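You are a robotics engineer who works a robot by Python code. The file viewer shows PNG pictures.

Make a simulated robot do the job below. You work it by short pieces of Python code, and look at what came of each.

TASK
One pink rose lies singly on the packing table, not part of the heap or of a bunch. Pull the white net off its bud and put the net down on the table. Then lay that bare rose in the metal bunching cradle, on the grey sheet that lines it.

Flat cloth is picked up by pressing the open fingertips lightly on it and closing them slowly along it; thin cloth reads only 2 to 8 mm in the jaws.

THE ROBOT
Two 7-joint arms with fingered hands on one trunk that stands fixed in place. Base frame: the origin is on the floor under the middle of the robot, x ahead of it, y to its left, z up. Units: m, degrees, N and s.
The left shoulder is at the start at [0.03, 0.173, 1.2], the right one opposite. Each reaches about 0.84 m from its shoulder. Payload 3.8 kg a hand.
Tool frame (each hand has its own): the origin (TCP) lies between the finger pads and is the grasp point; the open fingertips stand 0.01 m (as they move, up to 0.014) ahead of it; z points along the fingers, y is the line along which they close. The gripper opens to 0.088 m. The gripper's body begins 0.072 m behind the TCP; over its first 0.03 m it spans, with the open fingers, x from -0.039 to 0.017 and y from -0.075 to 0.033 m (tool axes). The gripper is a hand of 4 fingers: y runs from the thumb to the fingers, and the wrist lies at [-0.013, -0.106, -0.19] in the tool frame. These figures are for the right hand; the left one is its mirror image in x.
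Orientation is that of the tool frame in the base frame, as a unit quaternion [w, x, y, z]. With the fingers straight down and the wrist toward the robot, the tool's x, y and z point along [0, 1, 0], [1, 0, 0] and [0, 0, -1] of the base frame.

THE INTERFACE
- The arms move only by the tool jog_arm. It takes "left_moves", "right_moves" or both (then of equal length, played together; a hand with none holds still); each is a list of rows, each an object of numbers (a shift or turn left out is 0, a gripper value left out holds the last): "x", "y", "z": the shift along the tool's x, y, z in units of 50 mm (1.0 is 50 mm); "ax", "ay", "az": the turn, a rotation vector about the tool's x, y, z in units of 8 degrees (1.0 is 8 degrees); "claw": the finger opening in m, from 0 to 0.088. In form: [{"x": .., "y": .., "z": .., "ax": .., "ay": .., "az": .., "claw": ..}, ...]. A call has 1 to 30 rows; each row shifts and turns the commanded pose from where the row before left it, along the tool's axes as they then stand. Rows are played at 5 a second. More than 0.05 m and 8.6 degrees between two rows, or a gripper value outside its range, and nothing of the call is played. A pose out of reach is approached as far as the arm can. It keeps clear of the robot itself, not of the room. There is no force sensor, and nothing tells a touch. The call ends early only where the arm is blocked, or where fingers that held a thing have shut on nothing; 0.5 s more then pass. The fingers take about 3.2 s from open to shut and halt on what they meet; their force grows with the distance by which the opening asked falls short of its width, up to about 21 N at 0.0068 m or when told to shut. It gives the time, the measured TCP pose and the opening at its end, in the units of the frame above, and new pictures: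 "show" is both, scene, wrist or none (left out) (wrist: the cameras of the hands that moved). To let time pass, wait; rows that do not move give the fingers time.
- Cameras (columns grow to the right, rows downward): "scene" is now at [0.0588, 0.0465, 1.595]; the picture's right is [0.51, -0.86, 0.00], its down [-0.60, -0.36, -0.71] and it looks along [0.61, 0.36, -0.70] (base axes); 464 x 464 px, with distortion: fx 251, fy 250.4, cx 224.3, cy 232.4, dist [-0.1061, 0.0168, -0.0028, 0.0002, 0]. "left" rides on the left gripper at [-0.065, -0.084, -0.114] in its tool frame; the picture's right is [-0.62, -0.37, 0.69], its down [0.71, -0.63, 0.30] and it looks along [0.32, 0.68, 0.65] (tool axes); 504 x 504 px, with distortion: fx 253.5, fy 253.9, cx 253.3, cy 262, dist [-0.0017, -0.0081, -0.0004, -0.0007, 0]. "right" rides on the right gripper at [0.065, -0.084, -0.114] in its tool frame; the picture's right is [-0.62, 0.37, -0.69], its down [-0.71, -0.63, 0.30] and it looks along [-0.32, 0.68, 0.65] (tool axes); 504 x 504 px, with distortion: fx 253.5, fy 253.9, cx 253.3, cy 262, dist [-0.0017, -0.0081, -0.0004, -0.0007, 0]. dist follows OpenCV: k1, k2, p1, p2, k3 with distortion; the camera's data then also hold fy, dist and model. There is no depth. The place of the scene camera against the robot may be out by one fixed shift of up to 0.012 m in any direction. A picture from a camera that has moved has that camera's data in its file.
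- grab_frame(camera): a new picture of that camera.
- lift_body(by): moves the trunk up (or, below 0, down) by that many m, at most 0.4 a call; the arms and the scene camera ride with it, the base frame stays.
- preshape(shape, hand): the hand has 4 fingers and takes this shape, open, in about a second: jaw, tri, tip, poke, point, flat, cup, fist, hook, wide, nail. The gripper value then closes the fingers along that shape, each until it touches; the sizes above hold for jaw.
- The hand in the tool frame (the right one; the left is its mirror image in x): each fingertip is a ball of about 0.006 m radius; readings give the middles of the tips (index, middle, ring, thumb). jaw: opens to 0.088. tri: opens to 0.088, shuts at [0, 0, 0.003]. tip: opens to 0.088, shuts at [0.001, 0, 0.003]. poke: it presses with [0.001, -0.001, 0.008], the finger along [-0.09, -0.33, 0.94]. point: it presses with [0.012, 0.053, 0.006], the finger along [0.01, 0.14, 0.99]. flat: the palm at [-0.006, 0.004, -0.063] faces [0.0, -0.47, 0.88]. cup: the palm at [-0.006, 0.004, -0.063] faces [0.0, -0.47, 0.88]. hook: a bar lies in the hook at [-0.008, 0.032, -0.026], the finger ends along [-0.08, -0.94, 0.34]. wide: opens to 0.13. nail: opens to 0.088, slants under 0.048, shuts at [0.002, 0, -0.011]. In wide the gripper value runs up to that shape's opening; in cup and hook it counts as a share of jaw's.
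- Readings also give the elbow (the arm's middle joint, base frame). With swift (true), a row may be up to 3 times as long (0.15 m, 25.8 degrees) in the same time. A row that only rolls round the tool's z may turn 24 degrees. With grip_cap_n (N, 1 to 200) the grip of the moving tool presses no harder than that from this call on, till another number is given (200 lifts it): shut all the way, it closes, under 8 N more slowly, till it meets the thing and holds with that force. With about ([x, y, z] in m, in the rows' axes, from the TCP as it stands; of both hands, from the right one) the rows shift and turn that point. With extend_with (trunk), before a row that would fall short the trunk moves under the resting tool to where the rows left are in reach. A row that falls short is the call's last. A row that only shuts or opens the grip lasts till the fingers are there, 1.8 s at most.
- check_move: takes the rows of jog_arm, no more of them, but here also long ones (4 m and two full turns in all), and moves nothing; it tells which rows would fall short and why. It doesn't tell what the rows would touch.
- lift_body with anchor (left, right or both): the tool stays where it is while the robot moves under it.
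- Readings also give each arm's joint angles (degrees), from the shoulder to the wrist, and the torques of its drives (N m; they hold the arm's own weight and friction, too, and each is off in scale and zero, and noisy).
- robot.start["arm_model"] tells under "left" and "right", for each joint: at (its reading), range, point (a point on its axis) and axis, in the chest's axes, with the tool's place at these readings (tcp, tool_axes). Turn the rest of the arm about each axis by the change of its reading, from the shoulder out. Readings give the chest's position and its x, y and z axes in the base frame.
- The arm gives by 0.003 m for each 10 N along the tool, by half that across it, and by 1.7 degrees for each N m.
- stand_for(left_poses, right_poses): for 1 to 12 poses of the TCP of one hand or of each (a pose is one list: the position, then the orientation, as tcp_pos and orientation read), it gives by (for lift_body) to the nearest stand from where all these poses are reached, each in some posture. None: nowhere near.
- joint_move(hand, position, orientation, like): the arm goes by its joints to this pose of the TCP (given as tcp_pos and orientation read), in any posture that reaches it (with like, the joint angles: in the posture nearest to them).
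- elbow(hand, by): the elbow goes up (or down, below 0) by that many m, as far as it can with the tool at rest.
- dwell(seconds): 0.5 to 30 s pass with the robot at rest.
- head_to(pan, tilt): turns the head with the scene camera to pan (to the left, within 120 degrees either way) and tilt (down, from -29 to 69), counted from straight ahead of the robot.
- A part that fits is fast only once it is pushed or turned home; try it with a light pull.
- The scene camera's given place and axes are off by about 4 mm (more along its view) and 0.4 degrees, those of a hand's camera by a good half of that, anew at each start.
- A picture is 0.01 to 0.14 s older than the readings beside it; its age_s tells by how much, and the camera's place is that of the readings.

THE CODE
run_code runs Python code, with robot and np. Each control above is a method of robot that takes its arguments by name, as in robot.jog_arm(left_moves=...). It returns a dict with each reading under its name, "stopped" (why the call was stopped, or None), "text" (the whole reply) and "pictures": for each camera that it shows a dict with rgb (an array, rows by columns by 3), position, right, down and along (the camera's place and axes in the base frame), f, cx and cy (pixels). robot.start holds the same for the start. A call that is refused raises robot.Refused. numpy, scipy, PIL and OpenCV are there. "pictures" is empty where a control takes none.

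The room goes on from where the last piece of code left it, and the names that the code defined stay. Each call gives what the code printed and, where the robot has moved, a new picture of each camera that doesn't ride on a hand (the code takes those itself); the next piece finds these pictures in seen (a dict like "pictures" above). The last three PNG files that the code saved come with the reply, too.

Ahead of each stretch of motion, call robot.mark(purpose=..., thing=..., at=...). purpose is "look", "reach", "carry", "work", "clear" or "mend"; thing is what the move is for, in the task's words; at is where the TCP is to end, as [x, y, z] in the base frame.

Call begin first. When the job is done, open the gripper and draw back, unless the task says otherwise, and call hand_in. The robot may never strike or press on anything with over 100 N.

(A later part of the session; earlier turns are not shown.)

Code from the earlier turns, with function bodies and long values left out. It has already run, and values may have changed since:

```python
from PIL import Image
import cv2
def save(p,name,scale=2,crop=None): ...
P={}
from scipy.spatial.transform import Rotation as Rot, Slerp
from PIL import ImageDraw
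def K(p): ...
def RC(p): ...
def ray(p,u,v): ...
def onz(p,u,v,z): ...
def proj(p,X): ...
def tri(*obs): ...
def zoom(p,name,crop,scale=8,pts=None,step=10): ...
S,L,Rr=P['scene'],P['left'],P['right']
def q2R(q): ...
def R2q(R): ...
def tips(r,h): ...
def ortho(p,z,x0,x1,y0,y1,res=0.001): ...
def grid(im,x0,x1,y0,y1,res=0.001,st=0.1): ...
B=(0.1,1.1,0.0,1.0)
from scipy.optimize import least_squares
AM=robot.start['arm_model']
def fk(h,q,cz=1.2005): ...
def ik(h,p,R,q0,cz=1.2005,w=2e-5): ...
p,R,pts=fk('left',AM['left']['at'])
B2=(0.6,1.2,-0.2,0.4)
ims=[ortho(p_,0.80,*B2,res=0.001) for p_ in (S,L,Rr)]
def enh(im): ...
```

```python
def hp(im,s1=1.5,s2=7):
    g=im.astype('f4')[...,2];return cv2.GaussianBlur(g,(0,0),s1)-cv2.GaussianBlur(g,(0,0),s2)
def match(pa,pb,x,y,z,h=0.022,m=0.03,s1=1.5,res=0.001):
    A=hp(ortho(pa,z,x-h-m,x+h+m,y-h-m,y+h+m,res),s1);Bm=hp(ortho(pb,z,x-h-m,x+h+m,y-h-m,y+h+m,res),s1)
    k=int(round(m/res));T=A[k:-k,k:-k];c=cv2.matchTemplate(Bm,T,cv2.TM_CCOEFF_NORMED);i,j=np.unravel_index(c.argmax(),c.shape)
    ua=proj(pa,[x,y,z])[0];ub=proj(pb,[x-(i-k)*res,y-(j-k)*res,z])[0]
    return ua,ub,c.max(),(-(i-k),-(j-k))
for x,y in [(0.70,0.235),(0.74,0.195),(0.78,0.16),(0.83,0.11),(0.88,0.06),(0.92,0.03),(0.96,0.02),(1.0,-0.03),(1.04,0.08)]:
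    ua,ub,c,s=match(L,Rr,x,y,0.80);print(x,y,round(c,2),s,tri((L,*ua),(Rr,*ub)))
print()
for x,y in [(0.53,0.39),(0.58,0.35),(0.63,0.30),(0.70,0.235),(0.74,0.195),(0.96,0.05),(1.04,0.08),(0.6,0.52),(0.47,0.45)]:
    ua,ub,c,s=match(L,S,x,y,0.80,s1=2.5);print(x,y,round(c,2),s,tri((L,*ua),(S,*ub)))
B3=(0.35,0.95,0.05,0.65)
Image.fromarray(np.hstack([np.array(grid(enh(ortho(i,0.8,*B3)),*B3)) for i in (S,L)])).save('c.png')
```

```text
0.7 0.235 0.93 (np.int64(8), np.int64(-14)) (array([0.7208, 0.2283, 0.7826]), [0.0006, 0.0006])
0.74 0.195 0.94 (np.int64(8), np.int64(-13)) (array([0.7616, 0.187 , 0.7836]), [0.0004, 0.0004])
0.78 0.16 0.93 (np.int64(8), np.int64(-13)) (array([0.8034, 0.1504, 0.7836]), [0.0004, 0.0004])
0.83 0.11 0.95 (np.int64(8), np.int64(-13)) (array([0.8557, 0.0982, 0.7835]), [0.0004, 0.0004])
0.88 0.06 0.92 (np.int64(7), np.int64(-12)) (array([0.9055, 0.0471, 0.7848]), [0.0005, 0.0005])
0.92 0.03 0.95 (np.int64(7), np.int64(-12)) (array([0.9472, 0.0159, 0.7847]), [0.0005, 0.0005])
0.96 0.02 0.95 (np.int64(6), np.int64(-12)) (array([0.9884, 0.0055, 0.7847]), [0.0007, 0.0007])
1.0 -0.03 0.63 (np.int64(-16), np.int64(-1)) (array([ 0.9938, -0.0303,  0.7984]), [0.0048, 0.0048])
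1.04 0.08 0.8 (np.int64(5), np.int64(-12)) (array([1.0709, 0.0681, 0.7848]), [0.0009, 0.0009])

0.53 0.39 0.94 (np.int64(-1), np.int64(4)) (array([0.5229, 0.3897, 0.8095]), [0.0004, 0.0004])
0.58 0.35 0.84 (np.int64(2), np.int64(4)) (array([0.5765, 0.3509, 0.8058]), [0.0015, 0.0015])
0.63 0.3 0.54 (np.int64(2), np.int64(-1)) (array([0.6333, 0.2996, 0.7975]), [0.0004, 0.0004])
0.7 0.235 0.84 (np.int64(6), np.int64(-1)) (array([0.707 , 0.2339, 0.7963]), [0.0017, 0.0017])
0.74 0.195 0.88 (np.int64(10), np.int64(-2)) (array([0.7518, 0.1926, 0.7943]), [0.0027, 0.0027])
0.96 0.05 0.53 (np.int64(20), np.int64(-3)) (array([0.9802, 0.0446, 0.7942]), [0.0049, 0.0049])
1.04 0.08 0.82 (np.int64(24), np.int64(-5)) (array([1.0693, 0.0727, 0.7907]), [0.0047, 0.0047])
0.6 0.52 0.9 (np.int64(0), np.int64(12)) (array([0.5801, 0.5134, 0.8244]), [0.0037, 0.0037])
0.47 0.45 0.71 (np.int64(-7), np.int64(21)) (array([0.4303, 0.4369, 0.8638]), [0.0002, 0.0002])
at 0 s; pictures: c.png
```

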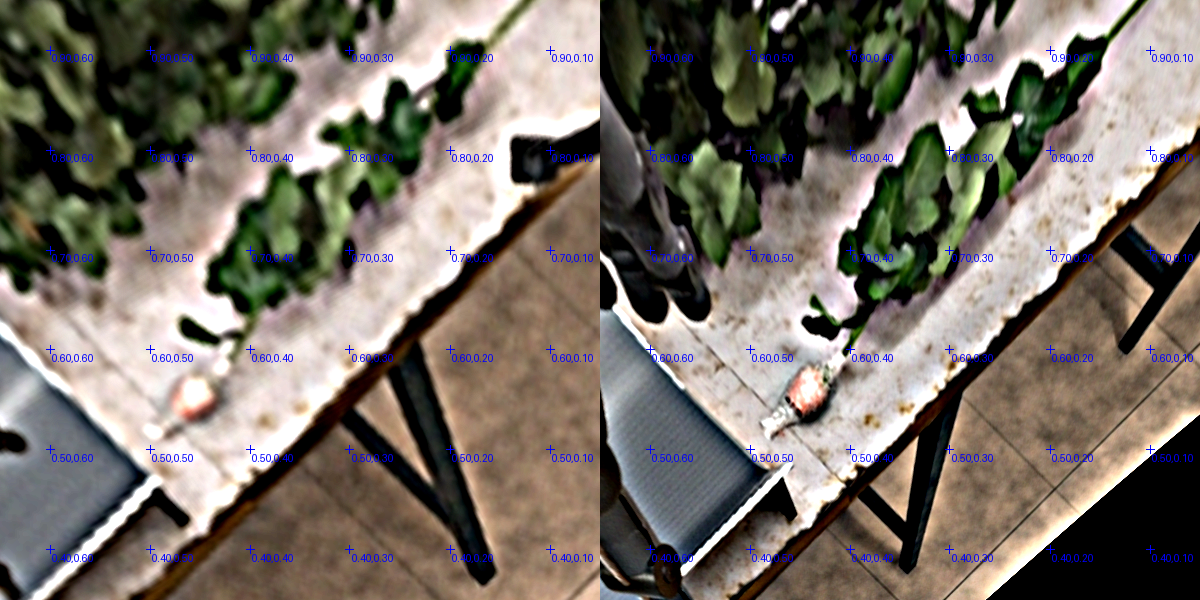

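```python
ZT=0.784
obs=[]
for pa,xy in [(L,[(0.545,0.385),(0.56,0.35),(0.60,0.31),(0.68,0.235),(0.72,0.22),(0.76,0.19),(1.06,0.08),(0.48,0.41),(0.58,0.55),(0.40,0.81),(0.3,0.62),(0.37,0.53)]),(Rr,[(0.72,0.22),(0.76,0.19),(1.06,0.07),(1.12,0.0),(1.2,0.0),(1.27,-0.16),(1.3,0.05)])]:
    for x,y in xy:
        ua,ub,c,s=match(pa,S,x,y,ZT,s1=2.5);print(x,y,round(c,2),s)
        if c>0.75: obs.append(([x,y,ZT],ub))
tl=tips(robot.start,'left');tr=tips(robot.start,'right')
obs+=[(tl[0],[158,252]),(tl[3],[132.3,276.5]),(tr[3],[320.3,287.3]),([0.9911,0.0802,0.7924],[319,229.8])]
def fixS(p,x=None):
    x=XS if x is None else x
    q=dict(p);q['position']=np.array(p['position'])+x[:3];Rm=Rot.from_rotvec(x[3:]).as_matrix()@RC(p)
    q['right'],q['down'],q['along']=Rm;return q
def f(x):
    q=fixS(S,x);return np.r_[(proj(q,np.array([o[0] for o in obs]))-np.array([o[1] for o in obs])).ravel(),x[:3]/0.008*0.5,x[3:]/0.007*0.5]
s=least_squares(f,np.zeros(6),loss='soft_l1',f_scale=0.5,x_scale=0.01);XS=s.x;print(XS,s.fun.reshape(-1,2).round(1).tolist())
S2=fixS(S)
print('bud',tri((S2,199,262.5),(L,303.5,240.5)))
print('net tip',tri((S2,185,264),(L,298,270)))
print('net base',tri((S2,210.5,260),(L,306,216)))
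print('cradle corner near right',tri((S2,179.5,272.5),(L,317.5,271)))
print('cradle foot near right',tri((S2,178.5,283.5),(L,337,293)))
print('cradle far left',tri((S2,101,216.5),(L,144.5,408.5)))
```

```text
0.545 0.385 0.95 (np.int64(-4), np.int64(11))
0.56 0.35 0.95 (np.int64(-4), np.int64(10))
0.6 0.31 0.93 (np.int64(-3), np.int64(10))
0.68 0.235 0.97 (np.int64(-1), np.int64(9))
0.72 0.22 0.8 (np.int64(0), np.int64(9))
0.76 0.19 0.87 (np.int64(2), np.int64(9))
1.06 0.08 0.9 (np.int64(9), np.int64(8))
0.48 0.41 0.96 (np.int64(-6), np.int64(10))
0.58 0.55 0.84 (np.int64(-7), np.int64(18))
0.4 0.81 0.58 (np.int64(-30), np.int64(-12))
0.3 0.62 0.87 (np.int64(-9), np.int64(25))
0.37 0.53 0.93 (np.int64(-9), np.int64(13))
0.72 0.22 0.81 (np.int64(0), np.int64(11))
0.76 0.19 0.89 (np.int64(2), np.int64(9))
1.06 0.07 0.9 (np.int64(14), np.int64(9))
1.12 0.0 0.77 (np.int64(17), np.int64(7))
1.2 0.0 0.92 (np.int64(18), np.int64(7))
1.27 -0.16 0.97 (np.int64(21), np.int64(3))
1.3 0.05 0.84 (np.int64(22), np.int64(9))
[ 0.0156 -0.0021 -0.0129  0.0049 -0.0019 -0.0049] [[-0.1, -0.1], [-0.1, -0.2], [-0.0, -0.2], [-0.0, -0.2], [0.0, -0.2], [0.0, -0.0], [0.0, -0.3], [-0.3, -0.3], [1.0, -0.2], [1.8, 1.5], [0.1, -0.2], [0.4, -0.0], [0.0, -0.0], [0.0, 0.4], [-0.1, 0.5], [-0.1, 0.2], [-0.2, 0.2], [-0.1, 0.3], [-0.1, 0.4], [-1.0, 0.1], [0.2, -0.1], [0.1, -0.1], [1.0, -0.1], [-0.8, 0.3], [-0.1, -0.3]]
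bud (array([0.5521, 0.4406, 0.8063]), [0.0005, 0.0005])
net tip (array([0.5205, 0.4863, 0.7997]), [0.0008, 0.0008])
net base (array([0.5806, 0.4049, 0.8148]), [0.0011, 0.0011])
cradle corner near right (array([0.4428, 0.4434, 0.8664]), [0.0, 0.0])
cradle foot near right (array([0.4409, 0.4604, 0.7854]), [0.0006, 0.0006])
cradle far left (array([0.4916, 0.907 , 0.887 ]), [0.0005, 0.0005])
at 0 s; pictures: none, as the robot has not moved
```

```python
e1=onz(L,336,440,ZT);e2=onz(L,363,100,ZT);print(e1,e2)
E=(e2-e1)/np.linalg.norm(e2-e1);N=np.array([-E[1],E[0],0]);print(E,N,'edge n',e1@N)
def en(X): return np.array([X@E,X@N,X[2]])
def onplane(p,u,v,n,c):
    o,d=ray(p,u,v);return o+d*(c-o@n)/(d@n)
c1=np.array([0.4428,0.4434,0.8664]);c2=np.array([0.4916,0.907,0.887]);print(en(c1),en(c2))
for z in (0.86,0.87,0.88):
    print(z,[en(onz(S2,u,v,z)) for u,v in [(179.5,272.5),(168,205),(101,216.5),(95,289)]], en(onz(L,144.5,408.5,z)),en(onz(L,317.5,271,z)))
print('right end')
for u,v in [(317.5,271),(313,280),(308,285),(290,285),(260,284),(245,282.5),(230,281)]: print(en(onplane(L,u,v,E,c1@E)))
print('left end')
for u,v in [(144.5,408.5),(170,417),(200,428),(220,434),(235,441),(260,458),(280,471),(284,480),(287,500)]: print(en(onplane(L,u,v,E,c2@E)))
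for X in [[0.5521,0.4406,0.8063],[0.5205,0.4863,0.7997],[0.9911,0.0802,0.7924]]: print(en(np.array(X)))
# leaves
print('leaf tip',tri((L,284,139),(Rr,39,56)))
print('leaf tip2',tri((L,305,111),(Rr,94,105)))
print('leaf tip3',tri((L,287,128),(Rr,74,75)))
print('leaf tip4',tri((L,315,69.5),(Rr,184,151)))
```

```text
[0.2797 0.5934 0.784 ] [0.7072 0.1704 0.784 ]
[ 0.7109 -0.7033  0.    ] [0.7033 0.7109 0.    ] edge n 0.6185588892232314
[0.0029 0.6266 0.8664] [-0.2884  0.9905  0.887 ]
0.86 [array([0.0028, 0.6315, 0.86  ]), array([0.0035, 1.0259, 0.86  ]), array([-0.3   ,  1.0259,  0.86  ]), array([-0.2912,  0.6333,  0.86  ])] [-0.3076  1.0435  0.86  ] [0.005  0.6306 0.86  ]
0.87 [array([0.0031, 0.6239, 0.87  ]), array([0.0037, 1.0129, 0.87  ]), array([-0.2955,  1.0128,  0.87  ]), array([-0.2868,  0.6257,  0.87  ])] [-0.3006  1.0238  0.87  ] [0.0018 0.6242 0.87  ]
0.88 [array([0.0033, 0.6163, 0.88  ]), array([0.004 , 0.9998, 0.88  ]), array([-0.2911,  0.9998,  0.88  ]), array([-0.2825,  0.6181,  0.88  ])] [-0.2937  1.004   0.88  ] [-0.0014  0.6179  0.88  ]
right end
[0.0029 0.6265 0.8664]
[0.0029 0.6636 0.8186]
[0.0029 0.6951 0.7848]
[0.0029 0.7361 0.7848]
[0.0029 0.809  0.7933]
[0.0029 0.8417 0.8069]
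[0.0029 0.8763 0.8212]
left end
[-0.2884  0.989   0.8876]
[-0.2884  0.9334  0.8573]
[-0.2884  0.8689  0.8272]
[-0.2884  0.8341  0.8052]
[-0.2884  0.8008  0.7964]
[-0.2884  0.7375  0.797 ]
[-0.2884  0.6961  0.7962]
[-0.2884  0.6775  0.8102]
[-0.2884  0.6467  0.8434]
[0.0826 0.7015 0.8063]
[0.028  0.7118 0.7997]
[0.6482 0.7541 0.7924]
leaf tip (array([0.725 , 0.3237, 0.8633]), [0.001, 0.001])
leaf tip2 (array([0.7482, 0.2564, 0.8511]), [0.0009, 0.0009])
leaf tip3 (array([0.7582, 0.301 , 0.8531]), [0.0008, 0.0008])
leaf tip4 (array([0.8789, 0.1533, 0.8161]), [0.0009, 0.0009])
at 0 s; pictures: none, as the robot has not moved
```

```python
def W(e,n,z): return e*E+n*N+np.array([0,0,z])
def unit(v): v=np.array(v,float);return v/np.linalg.norm(v)
def Rz(a): return Rot.from_euler('z',a,degrees=True).as_matrix()
def Rx(a): return Rot.from_euler('x',a,degrees=True).as_matrix()
def Ry(a): return Rot.from_euler('y',a,degrees=True).as_matrix()
R0=np.array([[0,1,0],[1,0,0],[0,0,-1.]])
st=robot.start
def pose(h): return np.array(st[h+'_tcp_pos']),q2R(st[h+'_orientation'])
from scipy.interpolate import CubicSpline
from scipy.spatial.transform import RotationSpline
def bez(ps,s):
    ps=[np.array(p,float) for p in ps]
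    while len(ps)>1: ps=[a*(1-s)+b*s for a,b in zip(ps[:-1],ps[1:])]
    return ps[0]
def ease(t): return 0.25*t+0.75*(3*t*t-2*t**3)
def path(h,ctrl,R1,n,rwin=(0,1),start=None):
    p0,Ra=pose(h) if start is None else start
    R1=Ra if R1 is None else R1
    w=Rot.from_matrix(Ra.T@R1).as_rotvec();out=[]
    for i in range(1,n+1):
        t=i/n;u=ease(np.clip((t-rwin[0])/(rwin[1]-rwin[0]),0,1))
        out.append((bez([p0]+list(ctrl),ease(t)),Ra@Rot.from_rotvec(w*u).as_matrix()))
    return out
def rows(h,poses,claw=None):
    p,R=pose(h);out=[]
    for i,(p1,R1) in enumerate(poses):
        d=R.T@(p1-p)/0.05;w=np.degrees(Rot.from_matrix(R.T@R1).as_rotvec())/8
        r=dict(zip(['x','y','z','ax','ay','az'],map(float,np.r_[d,w])))
        c=claw[i] if isinstance(claw,(list,np.ndarray)) else claw
        if c is not None: r['claw']=float(c)
        assert np.linalg.norm(d)<=1 and np.linalg.norm(w)<=1.07,(i,d,w)
        out.append(r);p,R=p1,R1
    return out
def upd(r,hands=('left','right')):
    global st;st=r;print('t',r['clock'],'stopped',r['stopped'],'chest',r['chest position'])
    for h in hands: print(h,r[h+'_tcp_pos'],r[h+'_orientation'],r[h+'_gripper_width'],r[h+'_joint angles'])
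    return r
RG=Rz(55)@R0;pG=np.array([0.612,0.383,0.812])
qL0=np.array(AM['left']['at']);qR0=np.array(AM['right']['at'])
print(ik('left',pG+[0,0,0.25],RG,qL0),ik('left',pG,RG,qL0,1.03))
print('cradle',ik('left',W(-0.14,0.75,0.82),Rz(50)@R0,qL0,1.03))
for cz in (1.0,1.03,1.06):
  for yaw,tx,ty,n in [(45,-30,0,0.69),(45,-35,0,0.69),(20,-15,30,0.68),(20,-20,30,0.68),(0,-10,40,0.67)]:
    Rp=Rz(yaw)@R0@Rx(tx)@Ry(ty);q,e=ik('right',W(0.17,n,0.797),Rp,qR0,cz);print(cz,yaw,tx,ty,Rp[:,2],q.round(),round(e,4))
rw=rows('left',path('left',[pG+[0,0,0.26]],RG,12),0.05)
print(robot.check_move(left_moves=rw)['text'])
```

```text
(array([ 12.0306,  43.1932,   0.7137,  76.8695, 111.2042, -44.9014,
       -95.0747]), np.float64(2.581625801468885e-05)) (array([ 12.375 ,  51.0829,  -3.518 ,  77.455 , 104.5131, -38.1256,
       -84.9169]), np.float64(2.1775642185428408e-05))
cradle (array([  53.0599,   35.9904,    5.9725,   86.1626,  109.1464,  -13.3741,
       -120.5459]), np.float64(4.727732489597285e-05))
1.0 45 -30 0 [ 0.3536  0.3536 -0.866 ] [ -33.   96.   17.   34. -125.    7.   91.] 0.0001
1.0 45 -35 0 [ 0.4056  0.4056 -0.8192] [ -25.   98.   36.   39. -161.   14.  106.] 0.0001
1.0 20 -15 30 [ 0.0396  0.5465 -0.8365] [ -45.   97.  -34.   32. -104.  -15.  153.] 0.0002
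1.0 20 -20 30 [ 0.1073  0.5712 -0.8138] [ -29.   93.   19.   39. -112.    6.  106.] 0.0001
1.0 0 -10 40 [ 0.133   0.6428 -0.7544] [ -33.   89.   14.   48. -118.   18.  140.] 0.0001
1.03 45 -30 0 [ 0.3536  0.3536 -0.866 ] [ -32.  102.   17.   27. -124.    5.   89.] 0.0001
1.03 45 -35 0 [ 0.4056  0.4056 -0.8192] [ -21.  107.   55.   34. -162.   14.   84.] 0.0003
1.03 20 -15 30 [ 0.0396  0.5465 -0.8365] [ -43.  102.  -35.   26. -105.  -14.  155.] 0.0002
1.03 20 -20 30 [ 0.1073  0.5712 -0.8138] [ -28.   98.   22.   34. -115.    6.  105.] 0.0001
1.03 0 -10 40 [ 0.133   0.6428 -0.7544] [ -31.   94.   16.   44. -124.   18.  142.] 0.0001
1.06 45 -30 0 [ 0.3536  0.3536 -0.866 ] [-39. 110. -24.  15. -97.  -4. 104.] 0.0016
1.06 45 -35 0 [ 0.4056  0.4056 -0.8192] [ -23.  116.   74.   23. -162.    9.   65.] 0.0007
1.06 20 -15 30 [ 0.0396  0.5465 -0.8365] [ -39.  110.  -43.   15. -109.  -15.  168.] 0.002
1.06 20 -20 30 [ 0.1073  0.5712 -0.8138] [-34. 103.   1.  27. -81.  -2.  92.] 0.0001
1.06 0 -10 40 [ 0.133   0.6428 -0.7544] [ -31.   99.   17.   40. -127.   17.  143.] 0.0001
every row is in reach
left fingertips at the last pose, as now bent (base frame): [[0.644, 0.421, 1.07], [0.633, 0.43, 1.069], [0.622, 0.438, 1.072], [0.583, 0.343, 1.072]]
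at 0 s; pictures: scene
```

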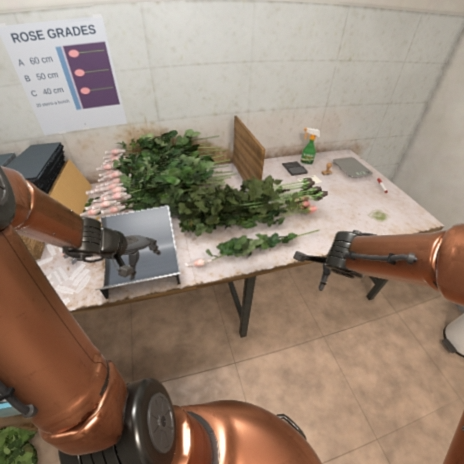

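```python
CZ=1.03
tipW=np.array([0.526,0.478,0.801]);bW=unit([-0.6,0.79,-0.13])
tipT=RG.T@(tipW-pG);bT=RG.T@bW;endT=RG.T@(np.array([0.9911,0.0802,0.7924])-pG);print(tipT,bT,endT)
def spheres(h,q,cz):
    p,R,pts=fk(h,q,cz);m=1 if h=='right' else -1;out=[]
    def seg(a,b,r0,r1,n=6):
        for t in np.linspace(0,1,n): out.append(np.r_[a*(1-t)+b*t,r0*(1-t)+r1*t])
    T=lambda x,y,z:p+R@np.array([m*x,y,z])
    seg(pts[1],pts[3],.065,.06);seg(pts[3],pts[5],.06,.045);seg(pts[5],T(-.01,-.03,-.095),.05,.04,4)
    seg(T(-.01,-.02,-.08),T(-.01,.02,-.04),.035,.03,3);seg(T(-.008,0,-.03),T(-.008,0,-.01),.04,.025,2);seg(T(.03,-.07,-.12),T(.07,-.09,-.12),.015,.025,2)
    return np.array(out)
def clear(a,b): return (np.linalg.norm(a[:,None,:3]-b[None,:,:3],axis=2)-a[:,None,3]-b[None,:,3]).min()
def frameR(b,roll,phi):
    x=-b;z=unit(np.array([0,0,-1.])-x*(-x[2]));y=np.cross(z,x)
    return np.array([x,y,z]).T@Rx(roll)@Ry(phi)
import time,itertools;t0=time.time();res=[]
qLg=ik('left',pG,RG,qL0,CZ)[0]
for pL in [(0.55,0.33,0.98),(0.52,0.25,0.98)]:
  for yaw,pitch,roll in itertools.product((45,70,90),(0,25),(0,30,55)):
    RL=Rz(55+yaw)@R0@Ry(-pitch)@Rx(roll);qL,eL=ik('left',np.array(pL),RL,qLg,CZ)
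    if eL>0.002: continue
    b=RL@bT;t=np.array(pL)+RL@tipT;sL=spheres('left',qL,CZ)
    for rr,phi in itertools.product((45,90,135,180),(0,30)):
        RR=frameR(b,rr,phi);qR,eR=ik('right',t,RR,qR0,CZ)
        if eR>0.002: continue
        res.append((clear(sL,spheres('right',qR,CZ)),np.abs(qL-qLg).sum(),np.abs(qR-qR0).sum(),pL,yaw,pitch,roll,rr,phi,qL.round(),qR.round(),b.round(2),t.round(2)))
print(time.time()-t0,len(res))
for r in sorted([r for r in res if r[0]>0.04],key=lambda r:r[1]+r[2])[:30]: print(round(r[0],3),round(r[1]),round(r[2]),*r[3:])
```

```text
[0.1249 0.0285 0.011 ] [0.9441 0.3028 0.1299] [-0.4842 -0.0306  0.0196]
13.97283387184143 194
0.071 173 129 (0.55, 0.33, 0.98) 90 0 30 45 30 [ 11.  36.   3.  67. 153. -81. -37.] [-40.  45.   1. 100. -41.  12. 140.] [-0.7  -0.66 -0.26] [0.46 0.24 0.96]
0.059 178 130 (0.55, 0.33, 0.98) 90 25 55 45 0 [  7.  18.  -6. 106. 138. -26. -23.] [-20.  58.  18.  91. -55.   8. 112.] [-0.47 -0.55 -0.69] [0.49 0.25 0.9 ]
0.062 114 200 (0.55, 0.33, 0.98) 45 25 30 90 0 [ 15.  21.   5.  97. 137. -39. -65.] [-40.  63.   2.  99. -13. -28. 123.] [-0.77  0.07 -0.64] [0.45 0.33 0.91]
0.061 200 117 (0.52, 0.25, 0.98) 70 0 55 45 0 [ 33.  24.  28.  95. 162. -54. -56.] [-30.  41.  14. 101. -33.  37. 121.] [-0.81 -0.49 -0.32] [0.41 0.18 0.95]
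0.072 195 123 (0.55, 0.33, 0.98) 90 0 55 45 30 [ 33.  26.  22.  86. 162. -54. -44.] [-28.  47.  10.  99. -43.   9. 129.] [-0.6  -0.73 -0.32] [0.47 0.23 0.95]
0.046 118 201 (0.55, 0.33, 0.98) 45 0 0 90 0 [ -2.  40.  -3.  71. 125. -83. -65.] [-26.  57.  24.  95. -23.   3. 149.] [-0.98  0.13 -0.13] [0.42 0.34 0.97]
0.059 208 114 (0.52, 0.25, 0.98) 90 25 55 45 0 [ -3.  14.  -5. 118. 121. -28.   3.] [-17.  46.  11. 109. -58.  -2. 115.] [-0.47 -0.55 -0.69] [0.46 0.17 0.9 ]
0.063 129 195 (0.55, 0.33, 0.98) 45 0 30 90 0 [ 16.  36.  10.  67. 146. -77. -80.] [-22.  58.  26.  96. -29.   0. 142.] [-0.96  0.03 -0.26] [0.42 0.33 0.96]
0.071 187 137 (0.52, 0.25, 0.98) 90 0 30 45 30 [  2.  30.   2.  83. 154. -75. -26.] [-39.  34.  -5. 117. -39.   3. 136.] [-0.7  -0.66 -0.26] [0.43 0.16 0.96]
0.063 137 199 (0.52, 0.25, 0.98) 45 0 30 90 0 [  8.  30.   9.  83. 147. -72. -68.] [-14.  48.  27. 115. -33.  -7. 143.] [-0.96  0.03 -0.26] [0.39 0.25 0.96]
0.061 170 167 (0.52, 0.25, 0.98) 45 0 55 45 0 [ 33.  31.  30.  83. 162. -67. -81.] [-50.  45.   1.  97. -34.  39. 157.] [-0.94 -0.1  -0.32] [0.4  0.24 0.95]
0.062 144 193 (0.52, 0.25, 0.98) 45 25 30 90 0 [  4.  17.   3. 109. 129. -39. -47.] [-32.  55.   4. 118. -16. -37. 119.] [-0.77  0.07 -0.64] [0.42 0.25 0.91]
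0.072 204 136 (0.52, 0.25, 0.98) 90 0 55 45 30 [ 23.  19.  17. 102. 162. -46. -34.] [-22.  36.   9. 116. -45.   1. 127.] [-0.6  -0.73 -0.32] [0.44 0.15 0.95]
0.061 204 137 (0.52, 0.25, 0.98) 90 0 55 45 0 [ 23.  19.  17. 102. 162. -46. -34.] [-14.  45.  25.  92. -30.  45.  90.] [-0.6  -0.73 -0.32] [0.44 0.15 0.95]
0.072 178 163 (0.55, 0.33, 0.98) 90 25 55 45 30 [  7.  18.  -6. 106. 138. -26. -23.] [-31.  60.  -0. 105. -20. -38. 104.] [-0.47 -0.55 -0.69] [0.49 0.25 0.9 ]
0.061 179 166 (0.55, 0.33, 0.98) 70 0 55 45 0 [ 37.  31.  27.  77. 162. -64. -65.] [-34.  55.  16.  79. -34.  46. 122.] [-0.81 -0.49 -0.32] [0.44 0.26 0.95]
0.046 142 204 (0.52, 0.25, 0.98) 45 0 0 90 0 [-10.  38.  -2.  81. 127. -86. -54.] [-17.  46.  27. 114. -25.  -5. 149.] [-0.98  0.13 -0.13] [0.39 0.26 0.97]
0.062 144 202 (0.55, 0.33, 0.98) 70 25 30 90 0 [  4.  23.  -3.  96. 130. -48. -32.] [  5.  79.  52.  89. -49.  12.  99.] [-0.72 -0.27 -0.64] [0.45 0.29 0.91]
0.049 151 207 (0.55, 0.33, 0.98) 70 0 30 45 30 [ 13.  36.   6.  67. 150. -79. -56.] [-69.  52. -24.  98. -35.  15. 170.] [-0.89 -0.38 -0.26] [0.44 0.27 0.96]
0.073 151 208 (0.55, 0.33, 0.98) 70 0 30 90 30 [ 13.  36.   6.  67. 150. -79. -56.] [-11.  56.  30. 106. -33. -10. 143.] [-0.89 -0.38 -0.26] [0.44 0.27 0.96]
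0.062 181 184 (0.52, 0.25, 0.98) 70 25 30 90 0 [ -5.  20.  -1. 106. 125. -52. -17.] [-12.  55.  11. 106. -89. -29. 160.] [-0.72 -0.27 -0.64] [0.42 0.21 0.91]
0.072 163 202 (0.55, 0.33, 0.98) 70 0 0 90 30 [  -0.   51.   -3.   51.  133. -101.  -53.] [-19.  51.  24. 106. -23.  -7. 150.] [-0.95 -0.29 -0.13] [0.43 0.28 0.97]
0.061 195 171 (0.55, 0.33, 0.98) 90 0 55 45 0 [ 33.  26.  22.  86. 162. -54. -44.] [-23.  59.  26.  71. -32.  53.  92.] [-0.6  -0.73 -0.32] [0.47 0.23 0.95]
0.073 144 222 (0.55, 0.33, 0.98) 70 25 30 90 30 [  4.  23.  -3.  96. 130. -48. -32.] [-13.  70.  22. 103. -32. -41. 120.] [-0.72 -0.27 -0.64] [0.45 0.29 0.91]
0.059 174 194 (0.55, 0.33, 0.98) 70 25 55 45 0 [ 29.  19.  13. 102. 157. -27. -65.] [-60.  59. -24.  98. -29.  -4. 133.] [-0.63 -0.36 -0.69] [0.46 0.28 0.9 ]
0.07 174 197 (0.55, 0.33, 0.98) 90 25 30 45 30 [ -2.  28.  -7.  91. 131. -59. -13.] [-47.  59. -12. 109.  -2. -37. 108.] [-0.59 -0.5  -0.64] [0.48 0.26 0.91]
0.063 165 206 (0.52, 0.25, 0.98) 70 0 30 90 0 [  5.  30.   5.  83. 151. -74. -45.] [ 14.  64.  55. 100. -23.  32.  98.] [-0.89 -0.38 -0.26] [0.41 0.19 0.96]
0.063 151 220 (0.55, 0.33, 0.98) 70 0 30 90 0 [ 13.  36.   6.  67. 150. -79. -56.] [  1.  71.  51.  82. -22.  36.  99.] [-0.89 -0.38 -0.26] [0.44 0.27 0.96]
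0.064 189 182 (0.55, 0.33, 0.98) 45 25 55 90 0 [ 51.  28.  38.  90. 162. -41. -98.] [-27.  65.  11.  97. -31. -25. 120.] [-0.72 -0.06 -0.69] [0.45 0.32 0.9 ]
0.064 170 203 (0.52, 0.25, 0.98) 45 0 55 90 0 [ 33.  31.  30.  83. 162. -67. -81.] [ -1.  53.  38. 113. -39.   0. 133.] [-0.94 -0.1  -0.32] [0.4  0.24 0.95]
at 0 s; pictures: none, as the robot has not moved
```

```python
robot.mark(purpose='reach',thing='the single pink rose',at=[0.612,0.383,0.812])
n=11
r=upd(robot.jog_arm(left_moves=rows('left',path('left',[[0.606,0.377,1.07]],RG,n),np.linspace(0.084,0.046,n)),show='both'))
L1=r['pictures']['left'];S1=fixS(r['pictures']['scene'])
save(L1,'a.png');print(proj(L1,pG))
u,v=proj(L1,pG)[0].astype(int);zoom(L1,'b.png',(u-70,v-100,u+70,v+90),5,pts=[pG])
```

```text
t 3.0 stopped None chest [-0.0002, 0.0004, 1.1988]
left [0.6063, 0.3772, 1.0689] [-0.001, 0.299, 0.954, -0.001] 0.0437 [-9.5, 45.5, -33.4, 78.9, 140.9, -33.0, -109.0]
right [0.5312, 0.0083, 1.0603] [0.0, 0.707, 0.707, 0.0] 0.0876 [-30.3, 41.4, -8.2, 105.3, -80.1, 25.5, 91.2]
[[395.2232 339.1999]]
at 3 s; pictures: scene, a.png, b.png
```

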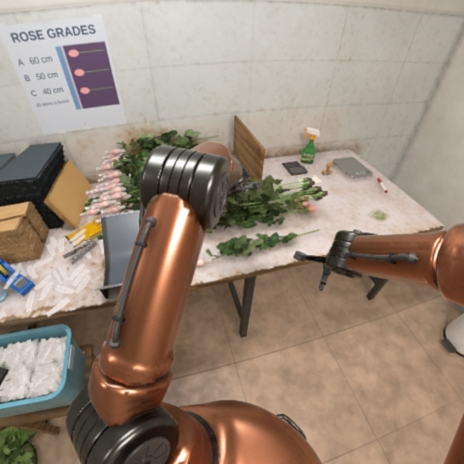

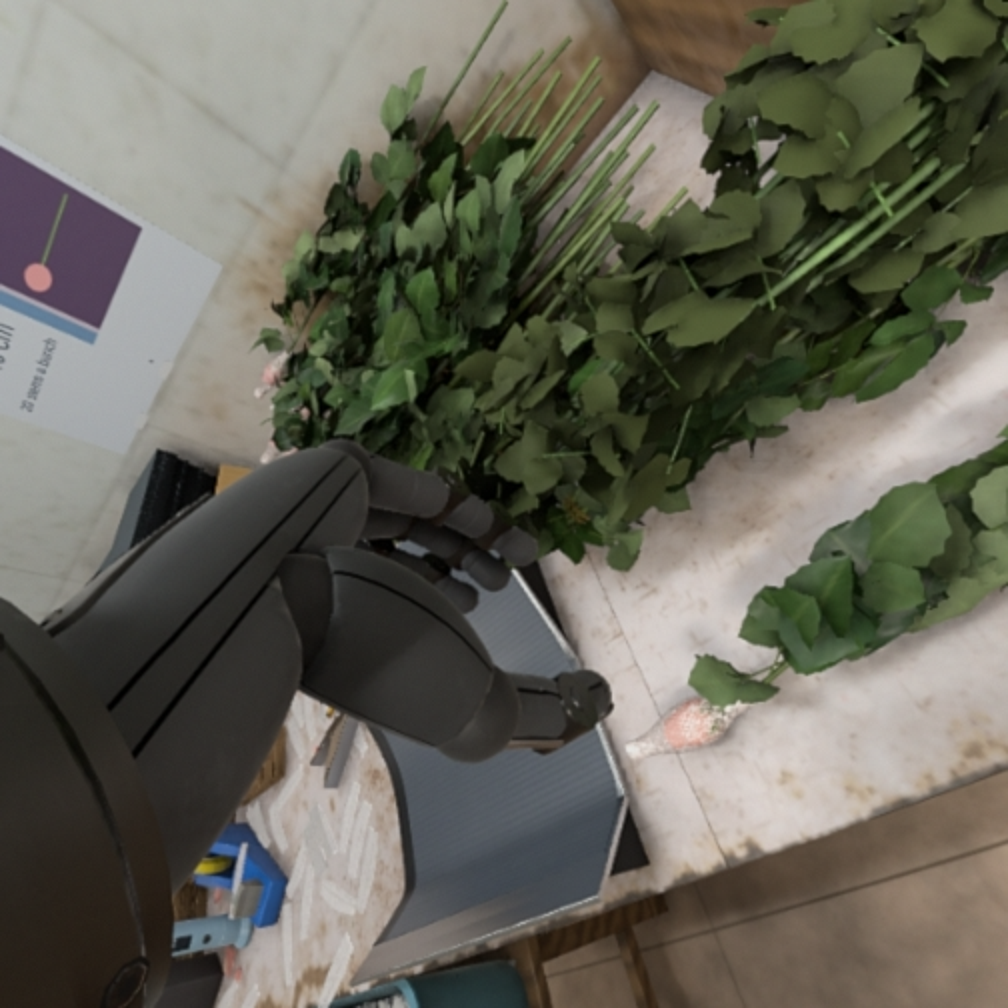

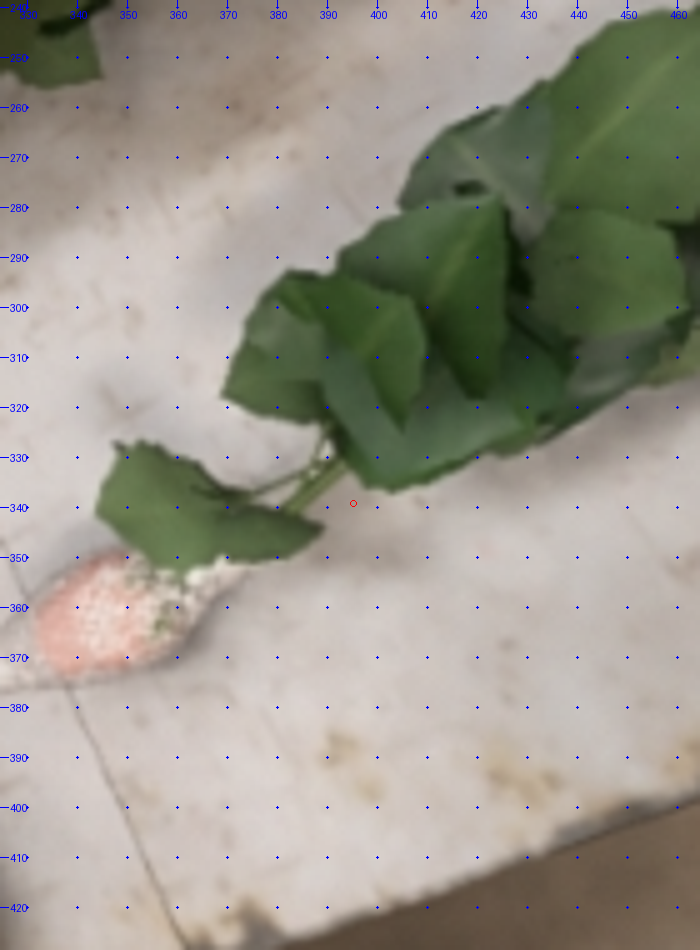

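```python
for x,y in [(0.545,0.385),(0.56,0.35),(0.60,0.31),(0.5,0.40),(0.60,0.53)]:
    ua,ub,c,s=match(L,L1,x,y,ZT,res=0.0005,s1=3);print(x,y,round(c,2),s,tri((L,*ua),(L1,*ub)))
print('bud',tri((L1,346,362),(L,303.5,240.5)))
print('net tip',tri((L1,314,375),(L,298,270)))
def planeof(p,a,b):
    o,d1=ray(p,*a);_,d2=ray(p,*b);n=unit(np.cross(d1,d2));return n,n@o
n_,c_=planeof(L1,(382,340.5),(393,331))
for uv in [(306,216),(305.3,208),(304.6,200),(304,192)]: print('stem',onplane(L,*uv,n_,c_))
print('leaf',tri((L1,344,341),(L,285,223)),tri((L1,389,344),(L,282.5,213)),tri((L1,389,344),(S2,207,249)))
print('leaf2',tri((L1,369,318),(L,284,197.5)),tri((L1,400,336),(L,288,185)))
zoom(L1,'b.png',(305,300,425,390),9)
```

```text
0.545 0.385 0.94 (np.int64(9), np.int64(-2)) (array([0.5487, 0.3852, 0.7794]), [0.0001, 0.0001])
0.56 0.35 0.95 (np.int64(9), np.int64(-2)) (array([0.5639, 0.3498, 0.7794]), [0.0001, 0.0001])
0.6 0.31 0.95 (np.int64(9), np.int64(-2)) (array([0.6044, 0.3093, 0.7794]), [0.0001, 0.0001])
0.5 0.4 0.94 (np.int64(10), np.int64(-2)) (array([0.5036, 0.4005, 0.7789]), [0.0002, 0.0002])
0.6 0.53 0.93 (np.int64(10), np.int64(-1)) (array([0.6048, 0.5323, 0.7791]), [0.0003, 0.0003])
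bud (array([0.5585, 0.4426, 0.8001]), [0.0006, 0.0006])
net tip (array([0.5198, 0.4866, 0.8001]), [0.001, 0.001])
stem [0.5986 0.4071 0.7976]
stem [0.614  0.397  0.7985]
stem [0.6297 0.3866 0.7994]
stem [0.6465 0.3759 0.7996]
leaf (array([0.5891, 0.4383, 0.8365]), [0.0015, 0.0015]) (array([0.6069, 0.4073, 0.8328]), [0.0241, 0.0241]) (array([0.5979, 0.4026, 0.8484]), [0.025, 0.025])
leaf2 (array([0.6278, 0.4073, 0.8469]), [0.0001, 0.0001]) (array([0.619 , 0.3748, 0.861 ]), [0.0104, 0.0104])
at 3 s; pictures: b.png
```

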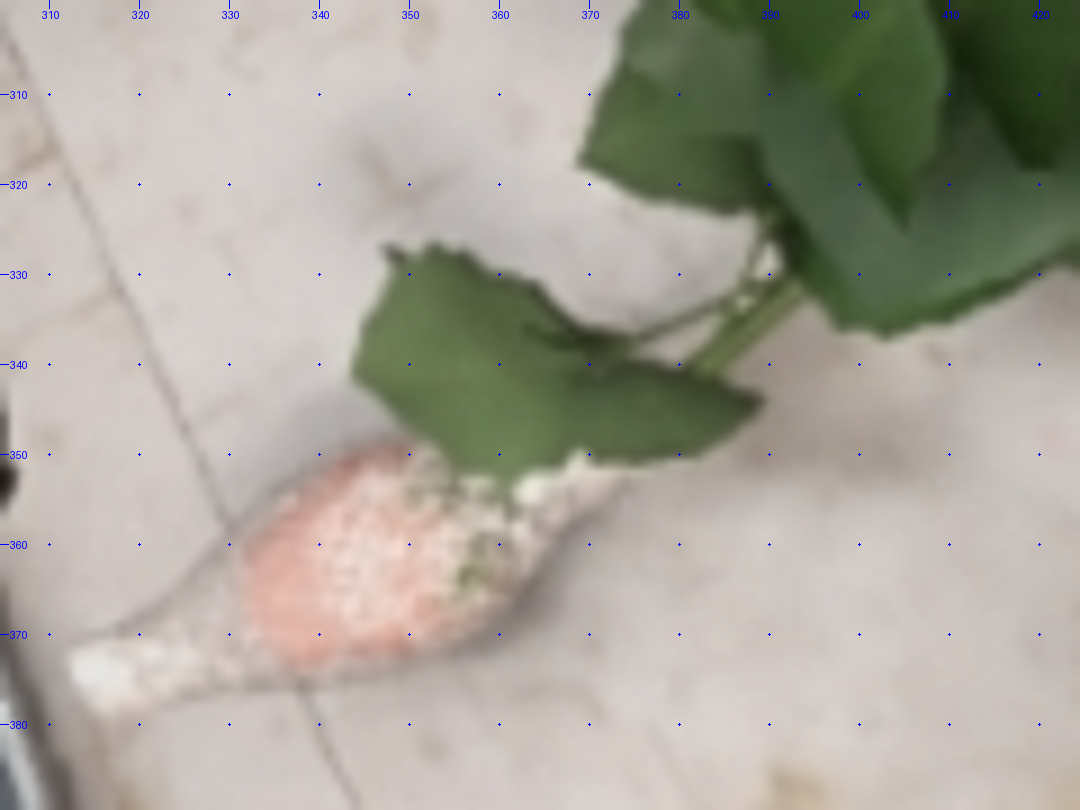

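```python
robot.mark(purpose='reach',thing='the single pink rose',at=[0.635,0.383,0.795])
r=upd(robot.lift_body(by=-0.18))
L2=robot.grab_frame(camera='left')['pictures']['left'];R2=robot.grab_frame(camera='right')['pictures']['right']
stem=np.array([[0.5986,0.4071,0.7976],[0.614,0.397,0.7985],[0.6297,0.3866,0.7994],[0.6465,0.3759,0.7996]])
save(L2,'a.png');save(R2,'c.png',1.5)
u,v=proj(L2,stem[1])[0].astype(int);zoom(L2,'b.png',(u-100,v-80,u+80,v+70),6,pts=stem)
```

```text
t 5.7 stopped None chest [-0.0001, -0.0006, 1.0189]
left [0.6065, 0.3759, 0.8904] [-0.001, 0.3, 0.954, 0.0] 0.0459 [-9.4, 45.4, -33.2, 79.1, 140.7, -32.9, -108.9]
right [0.5316, 0.0086, 0.881] [0.0, 0.707, 0.707, 0.0] 0.0876 [-30.5, 41.5, -8.4, 105.4, -80.1, 25.3, 91.4]
at 6 s; pictures: scene, a.png, c.png, b.png
```

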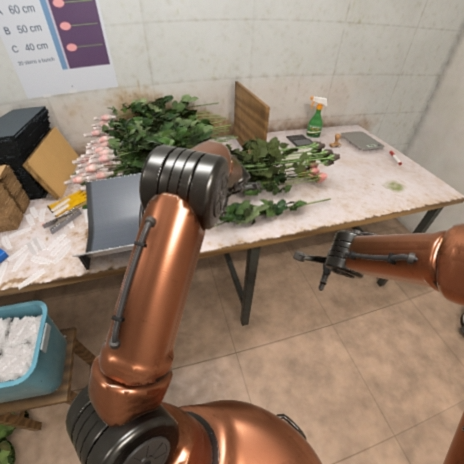

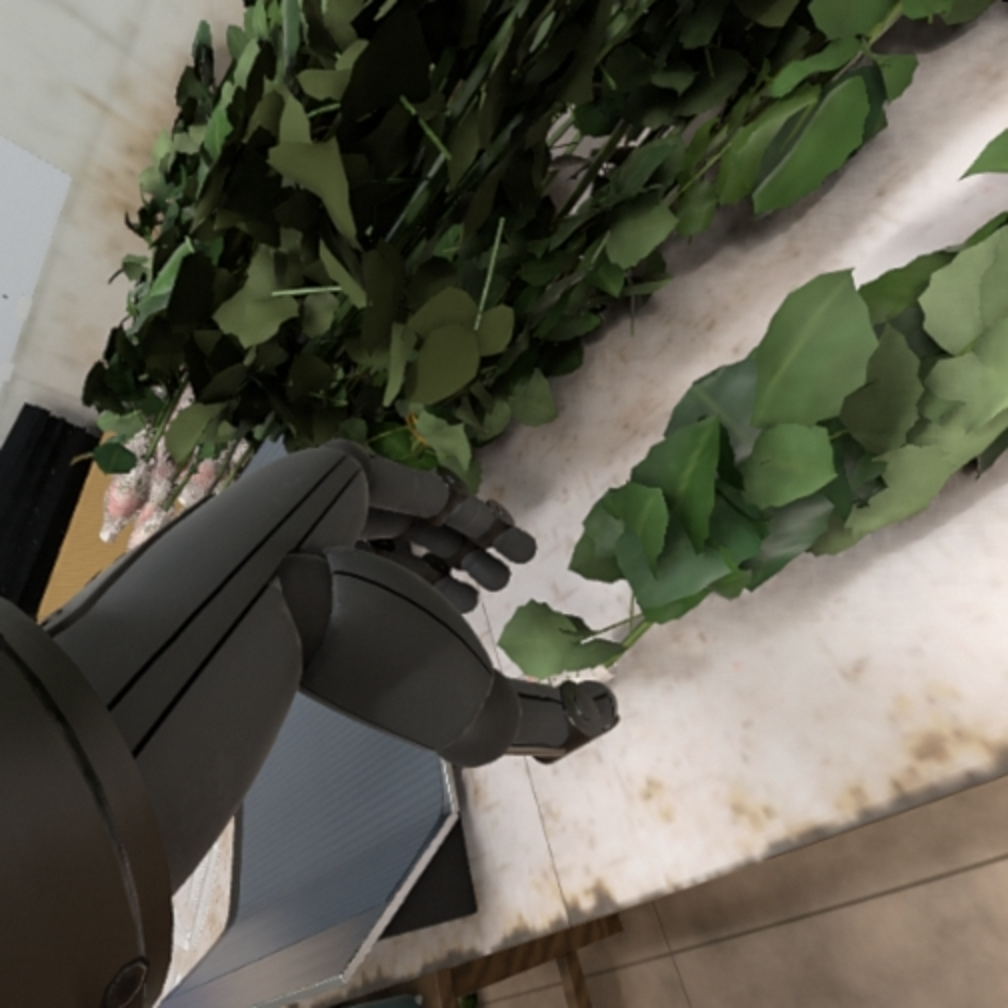

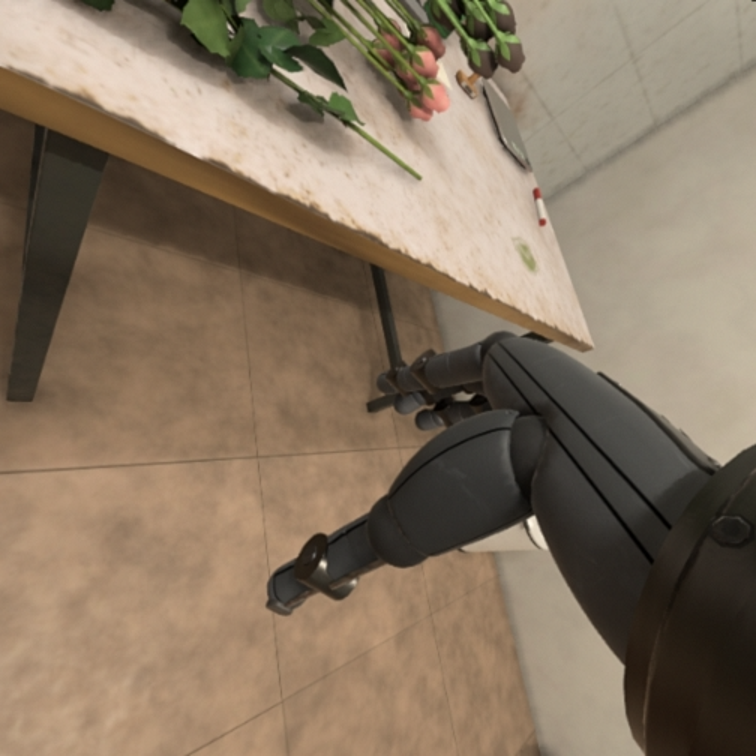

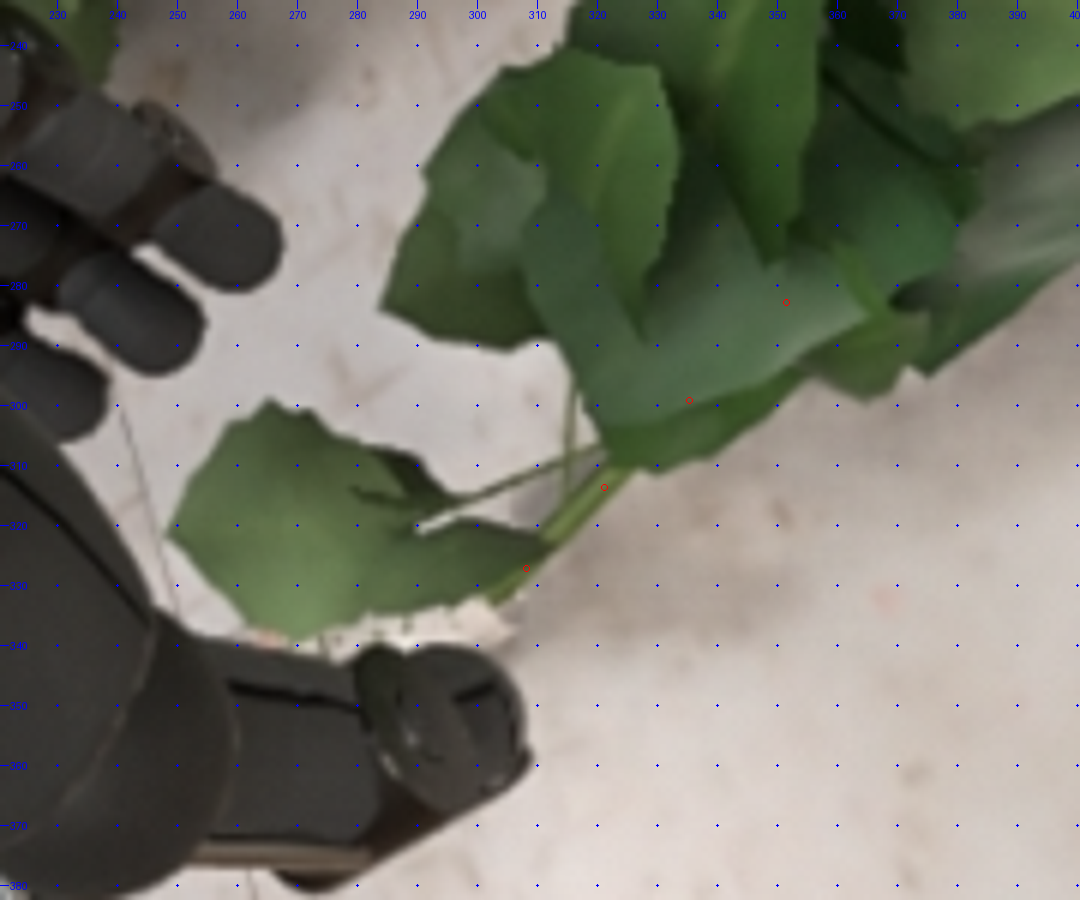

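```python
for x,y in [(0.548,0.385),(0.564,0.35),(0.604,0.31),(0.50,0.40)]:
    for pa in (L,L1):
        ua,ub,c,s=match(pa,L2,x,y,0.78,res=0.0005,s1=3);print(x,y,round(c,2),s,tri((pa,*ua),(L2,*ub)))
print('net base',tri((L,306,216),(L2,302,333.3)),tri((L,306,216),(L2,302,333.3),(S2,210.5,260)))
n2,c2_=planeof(L2,(312,321.5),(323,311.3))
for uv in [(306,216),(305.3,208),(304.6,200),(304,192)]: print('stem',onplane(L,*uv,n2,c2_))
print('end',tri((R2,280.5,119.3),(Rr,225.5,167.7)))
zoom(L,'a.png',(280,180,330,240),16,pts=stem,step=5)
zoom(R2,'b.png',(100,0,300,130),5)
```

```text
0.548 0.385 0.83 (np.int64(1), np.int64(2)) (array([0.5484, 0.3854, 0.78  ]), [0.0006, 0.0006])
0.548 0.385 0.83 (np.int64(0), np.int64(1)) (array([0.5484, 0.3846, 0.7816]), [0.0001, 0.0001])
0.564 0.35 0.97 (np.int64(1), np.int64(2)) (array([0.5643, 0.3505, 0.78  ]), [0.0006, 0.0006])
0.564 0.35 0.99 (np.int64(0), np.int64(2)) (array([0.5648, 0.3492, 0.7846]), [0.0003, 0.0003])
0.604 0.31 0.97 (np.int64(2), np.int64(1)) (array([0.6049, 0.3102, 0.7793]), [0.0004, 0.0004])
0.604 0.31 0.98 (np.int64(0), np.int64(2)) (array([0.6043, 0.3088, 0.7923]), [0.0001, 0.0001])
0.5 0.4 0.91 (np.int64(1), np.int64(3)) (array([0.5004, 0.4006, 0.7801]), [0.0008, 0.0008])
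0.5 0.4 0.96 (np.int64(-1), np.int64(2)) (array([0.501 , 0.3991, 0.7831]), [0.0002, 0.0002])
net base (array([0.592 , 0.4067, 0.8047]), [0.0003, 0.0003]) (array([0.5905, 0.4082, 0.8033]), [0.0025, 0.0014, 0.0035])
stem [0.612  0.4083 0.7838]
stem [0.6196 0.3973 0.7929]
stem [0.6272 0.3865 0.8018]
stem [0.6364 0.3758 0.8088]
end (array([0.9992, 0.0795, 0.7862]), [0.0006, 0.0006])
at 6 s; pictures: a.png, b.png
```

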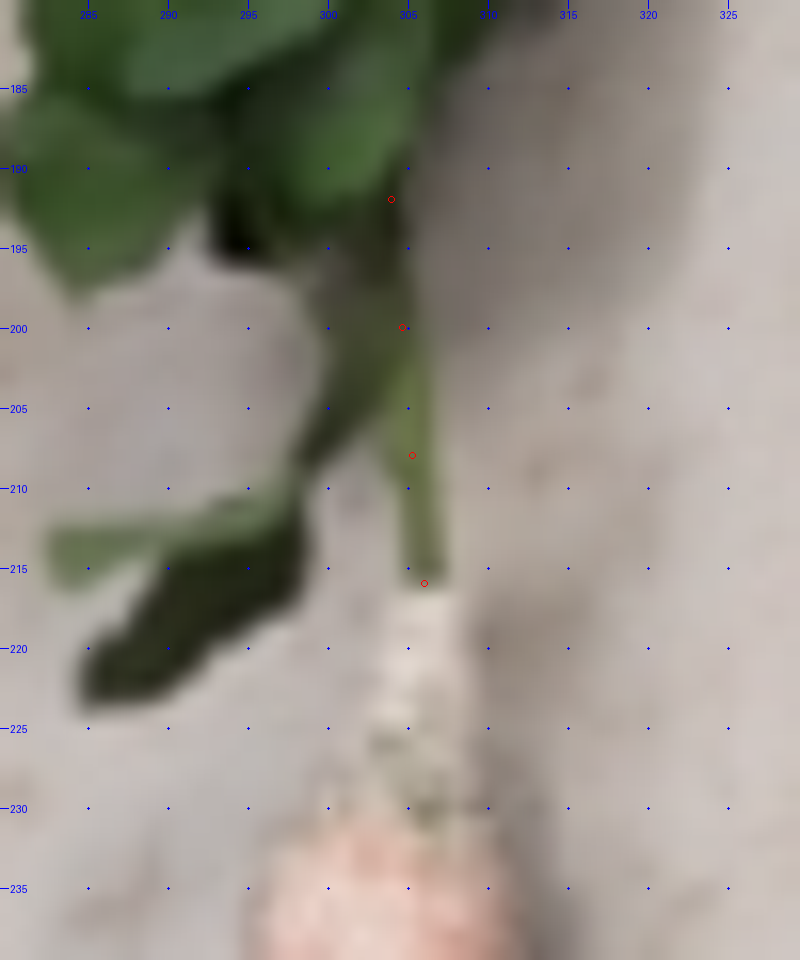

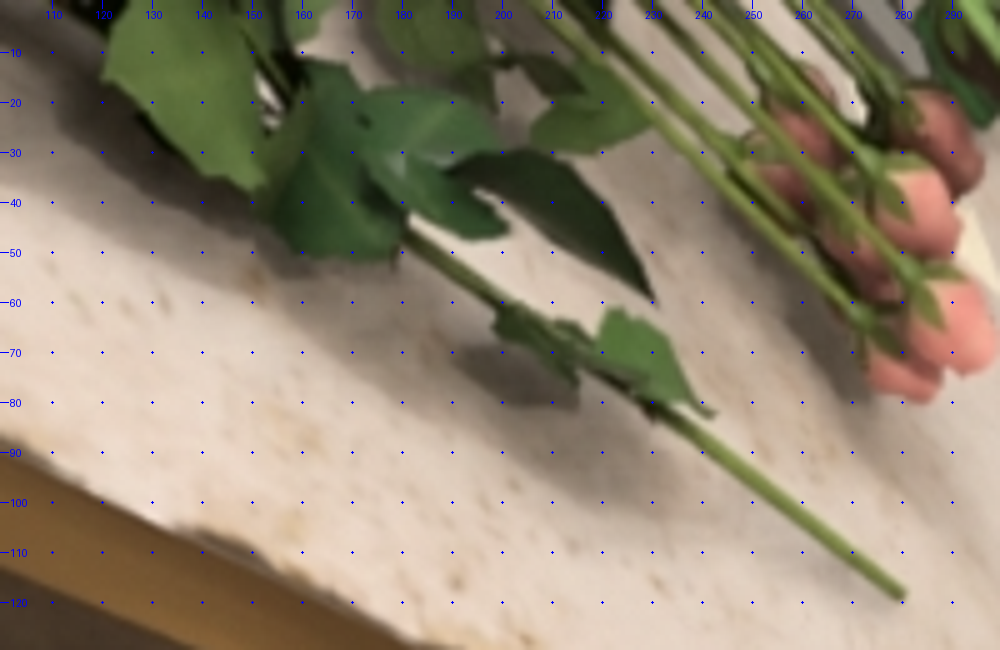

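```python
ZT=0.780
RG=Rz(53)@R0
robot.mark(purpose='reach',thing='the single pink rose',at=[0.628,0.381,0.808])
n=9
r=upd(robot.jog_arm(left_moves=rows('left',path('left',[[0.620,0.386,0.86],[0.628,0.381,0.815]],RG,n),np.linspace(0.046,0.036,n)),show='both'),['left'])
L3=r['pictures']['left'];save(L3,'a.png')
zoom(L3,'b.png',(200,240,350,380),7,pts=np.vstack([stem,[0.592,0.4067,0.8047],pose('left')[0]]))
zoom(r['pictures']['scene'],'c.png',(190,160,350,260),6)
```

```text
t 8.5 stopped stopped in row 9 (left hand): the arm was blocked; the commanded pose is now the measured one chest [-0.0006, -0.0009, 1.0188]
left [0.6309, 0.3893, 0.8594] [0.02, 0.311, 0.95, 0.022] 0.0372 [-5.4, 51.2, -32.1, 74.4, 136.5, -27.9, -104.5]
at 9 s; pictures: scene, a.png, b.png, c.png
```

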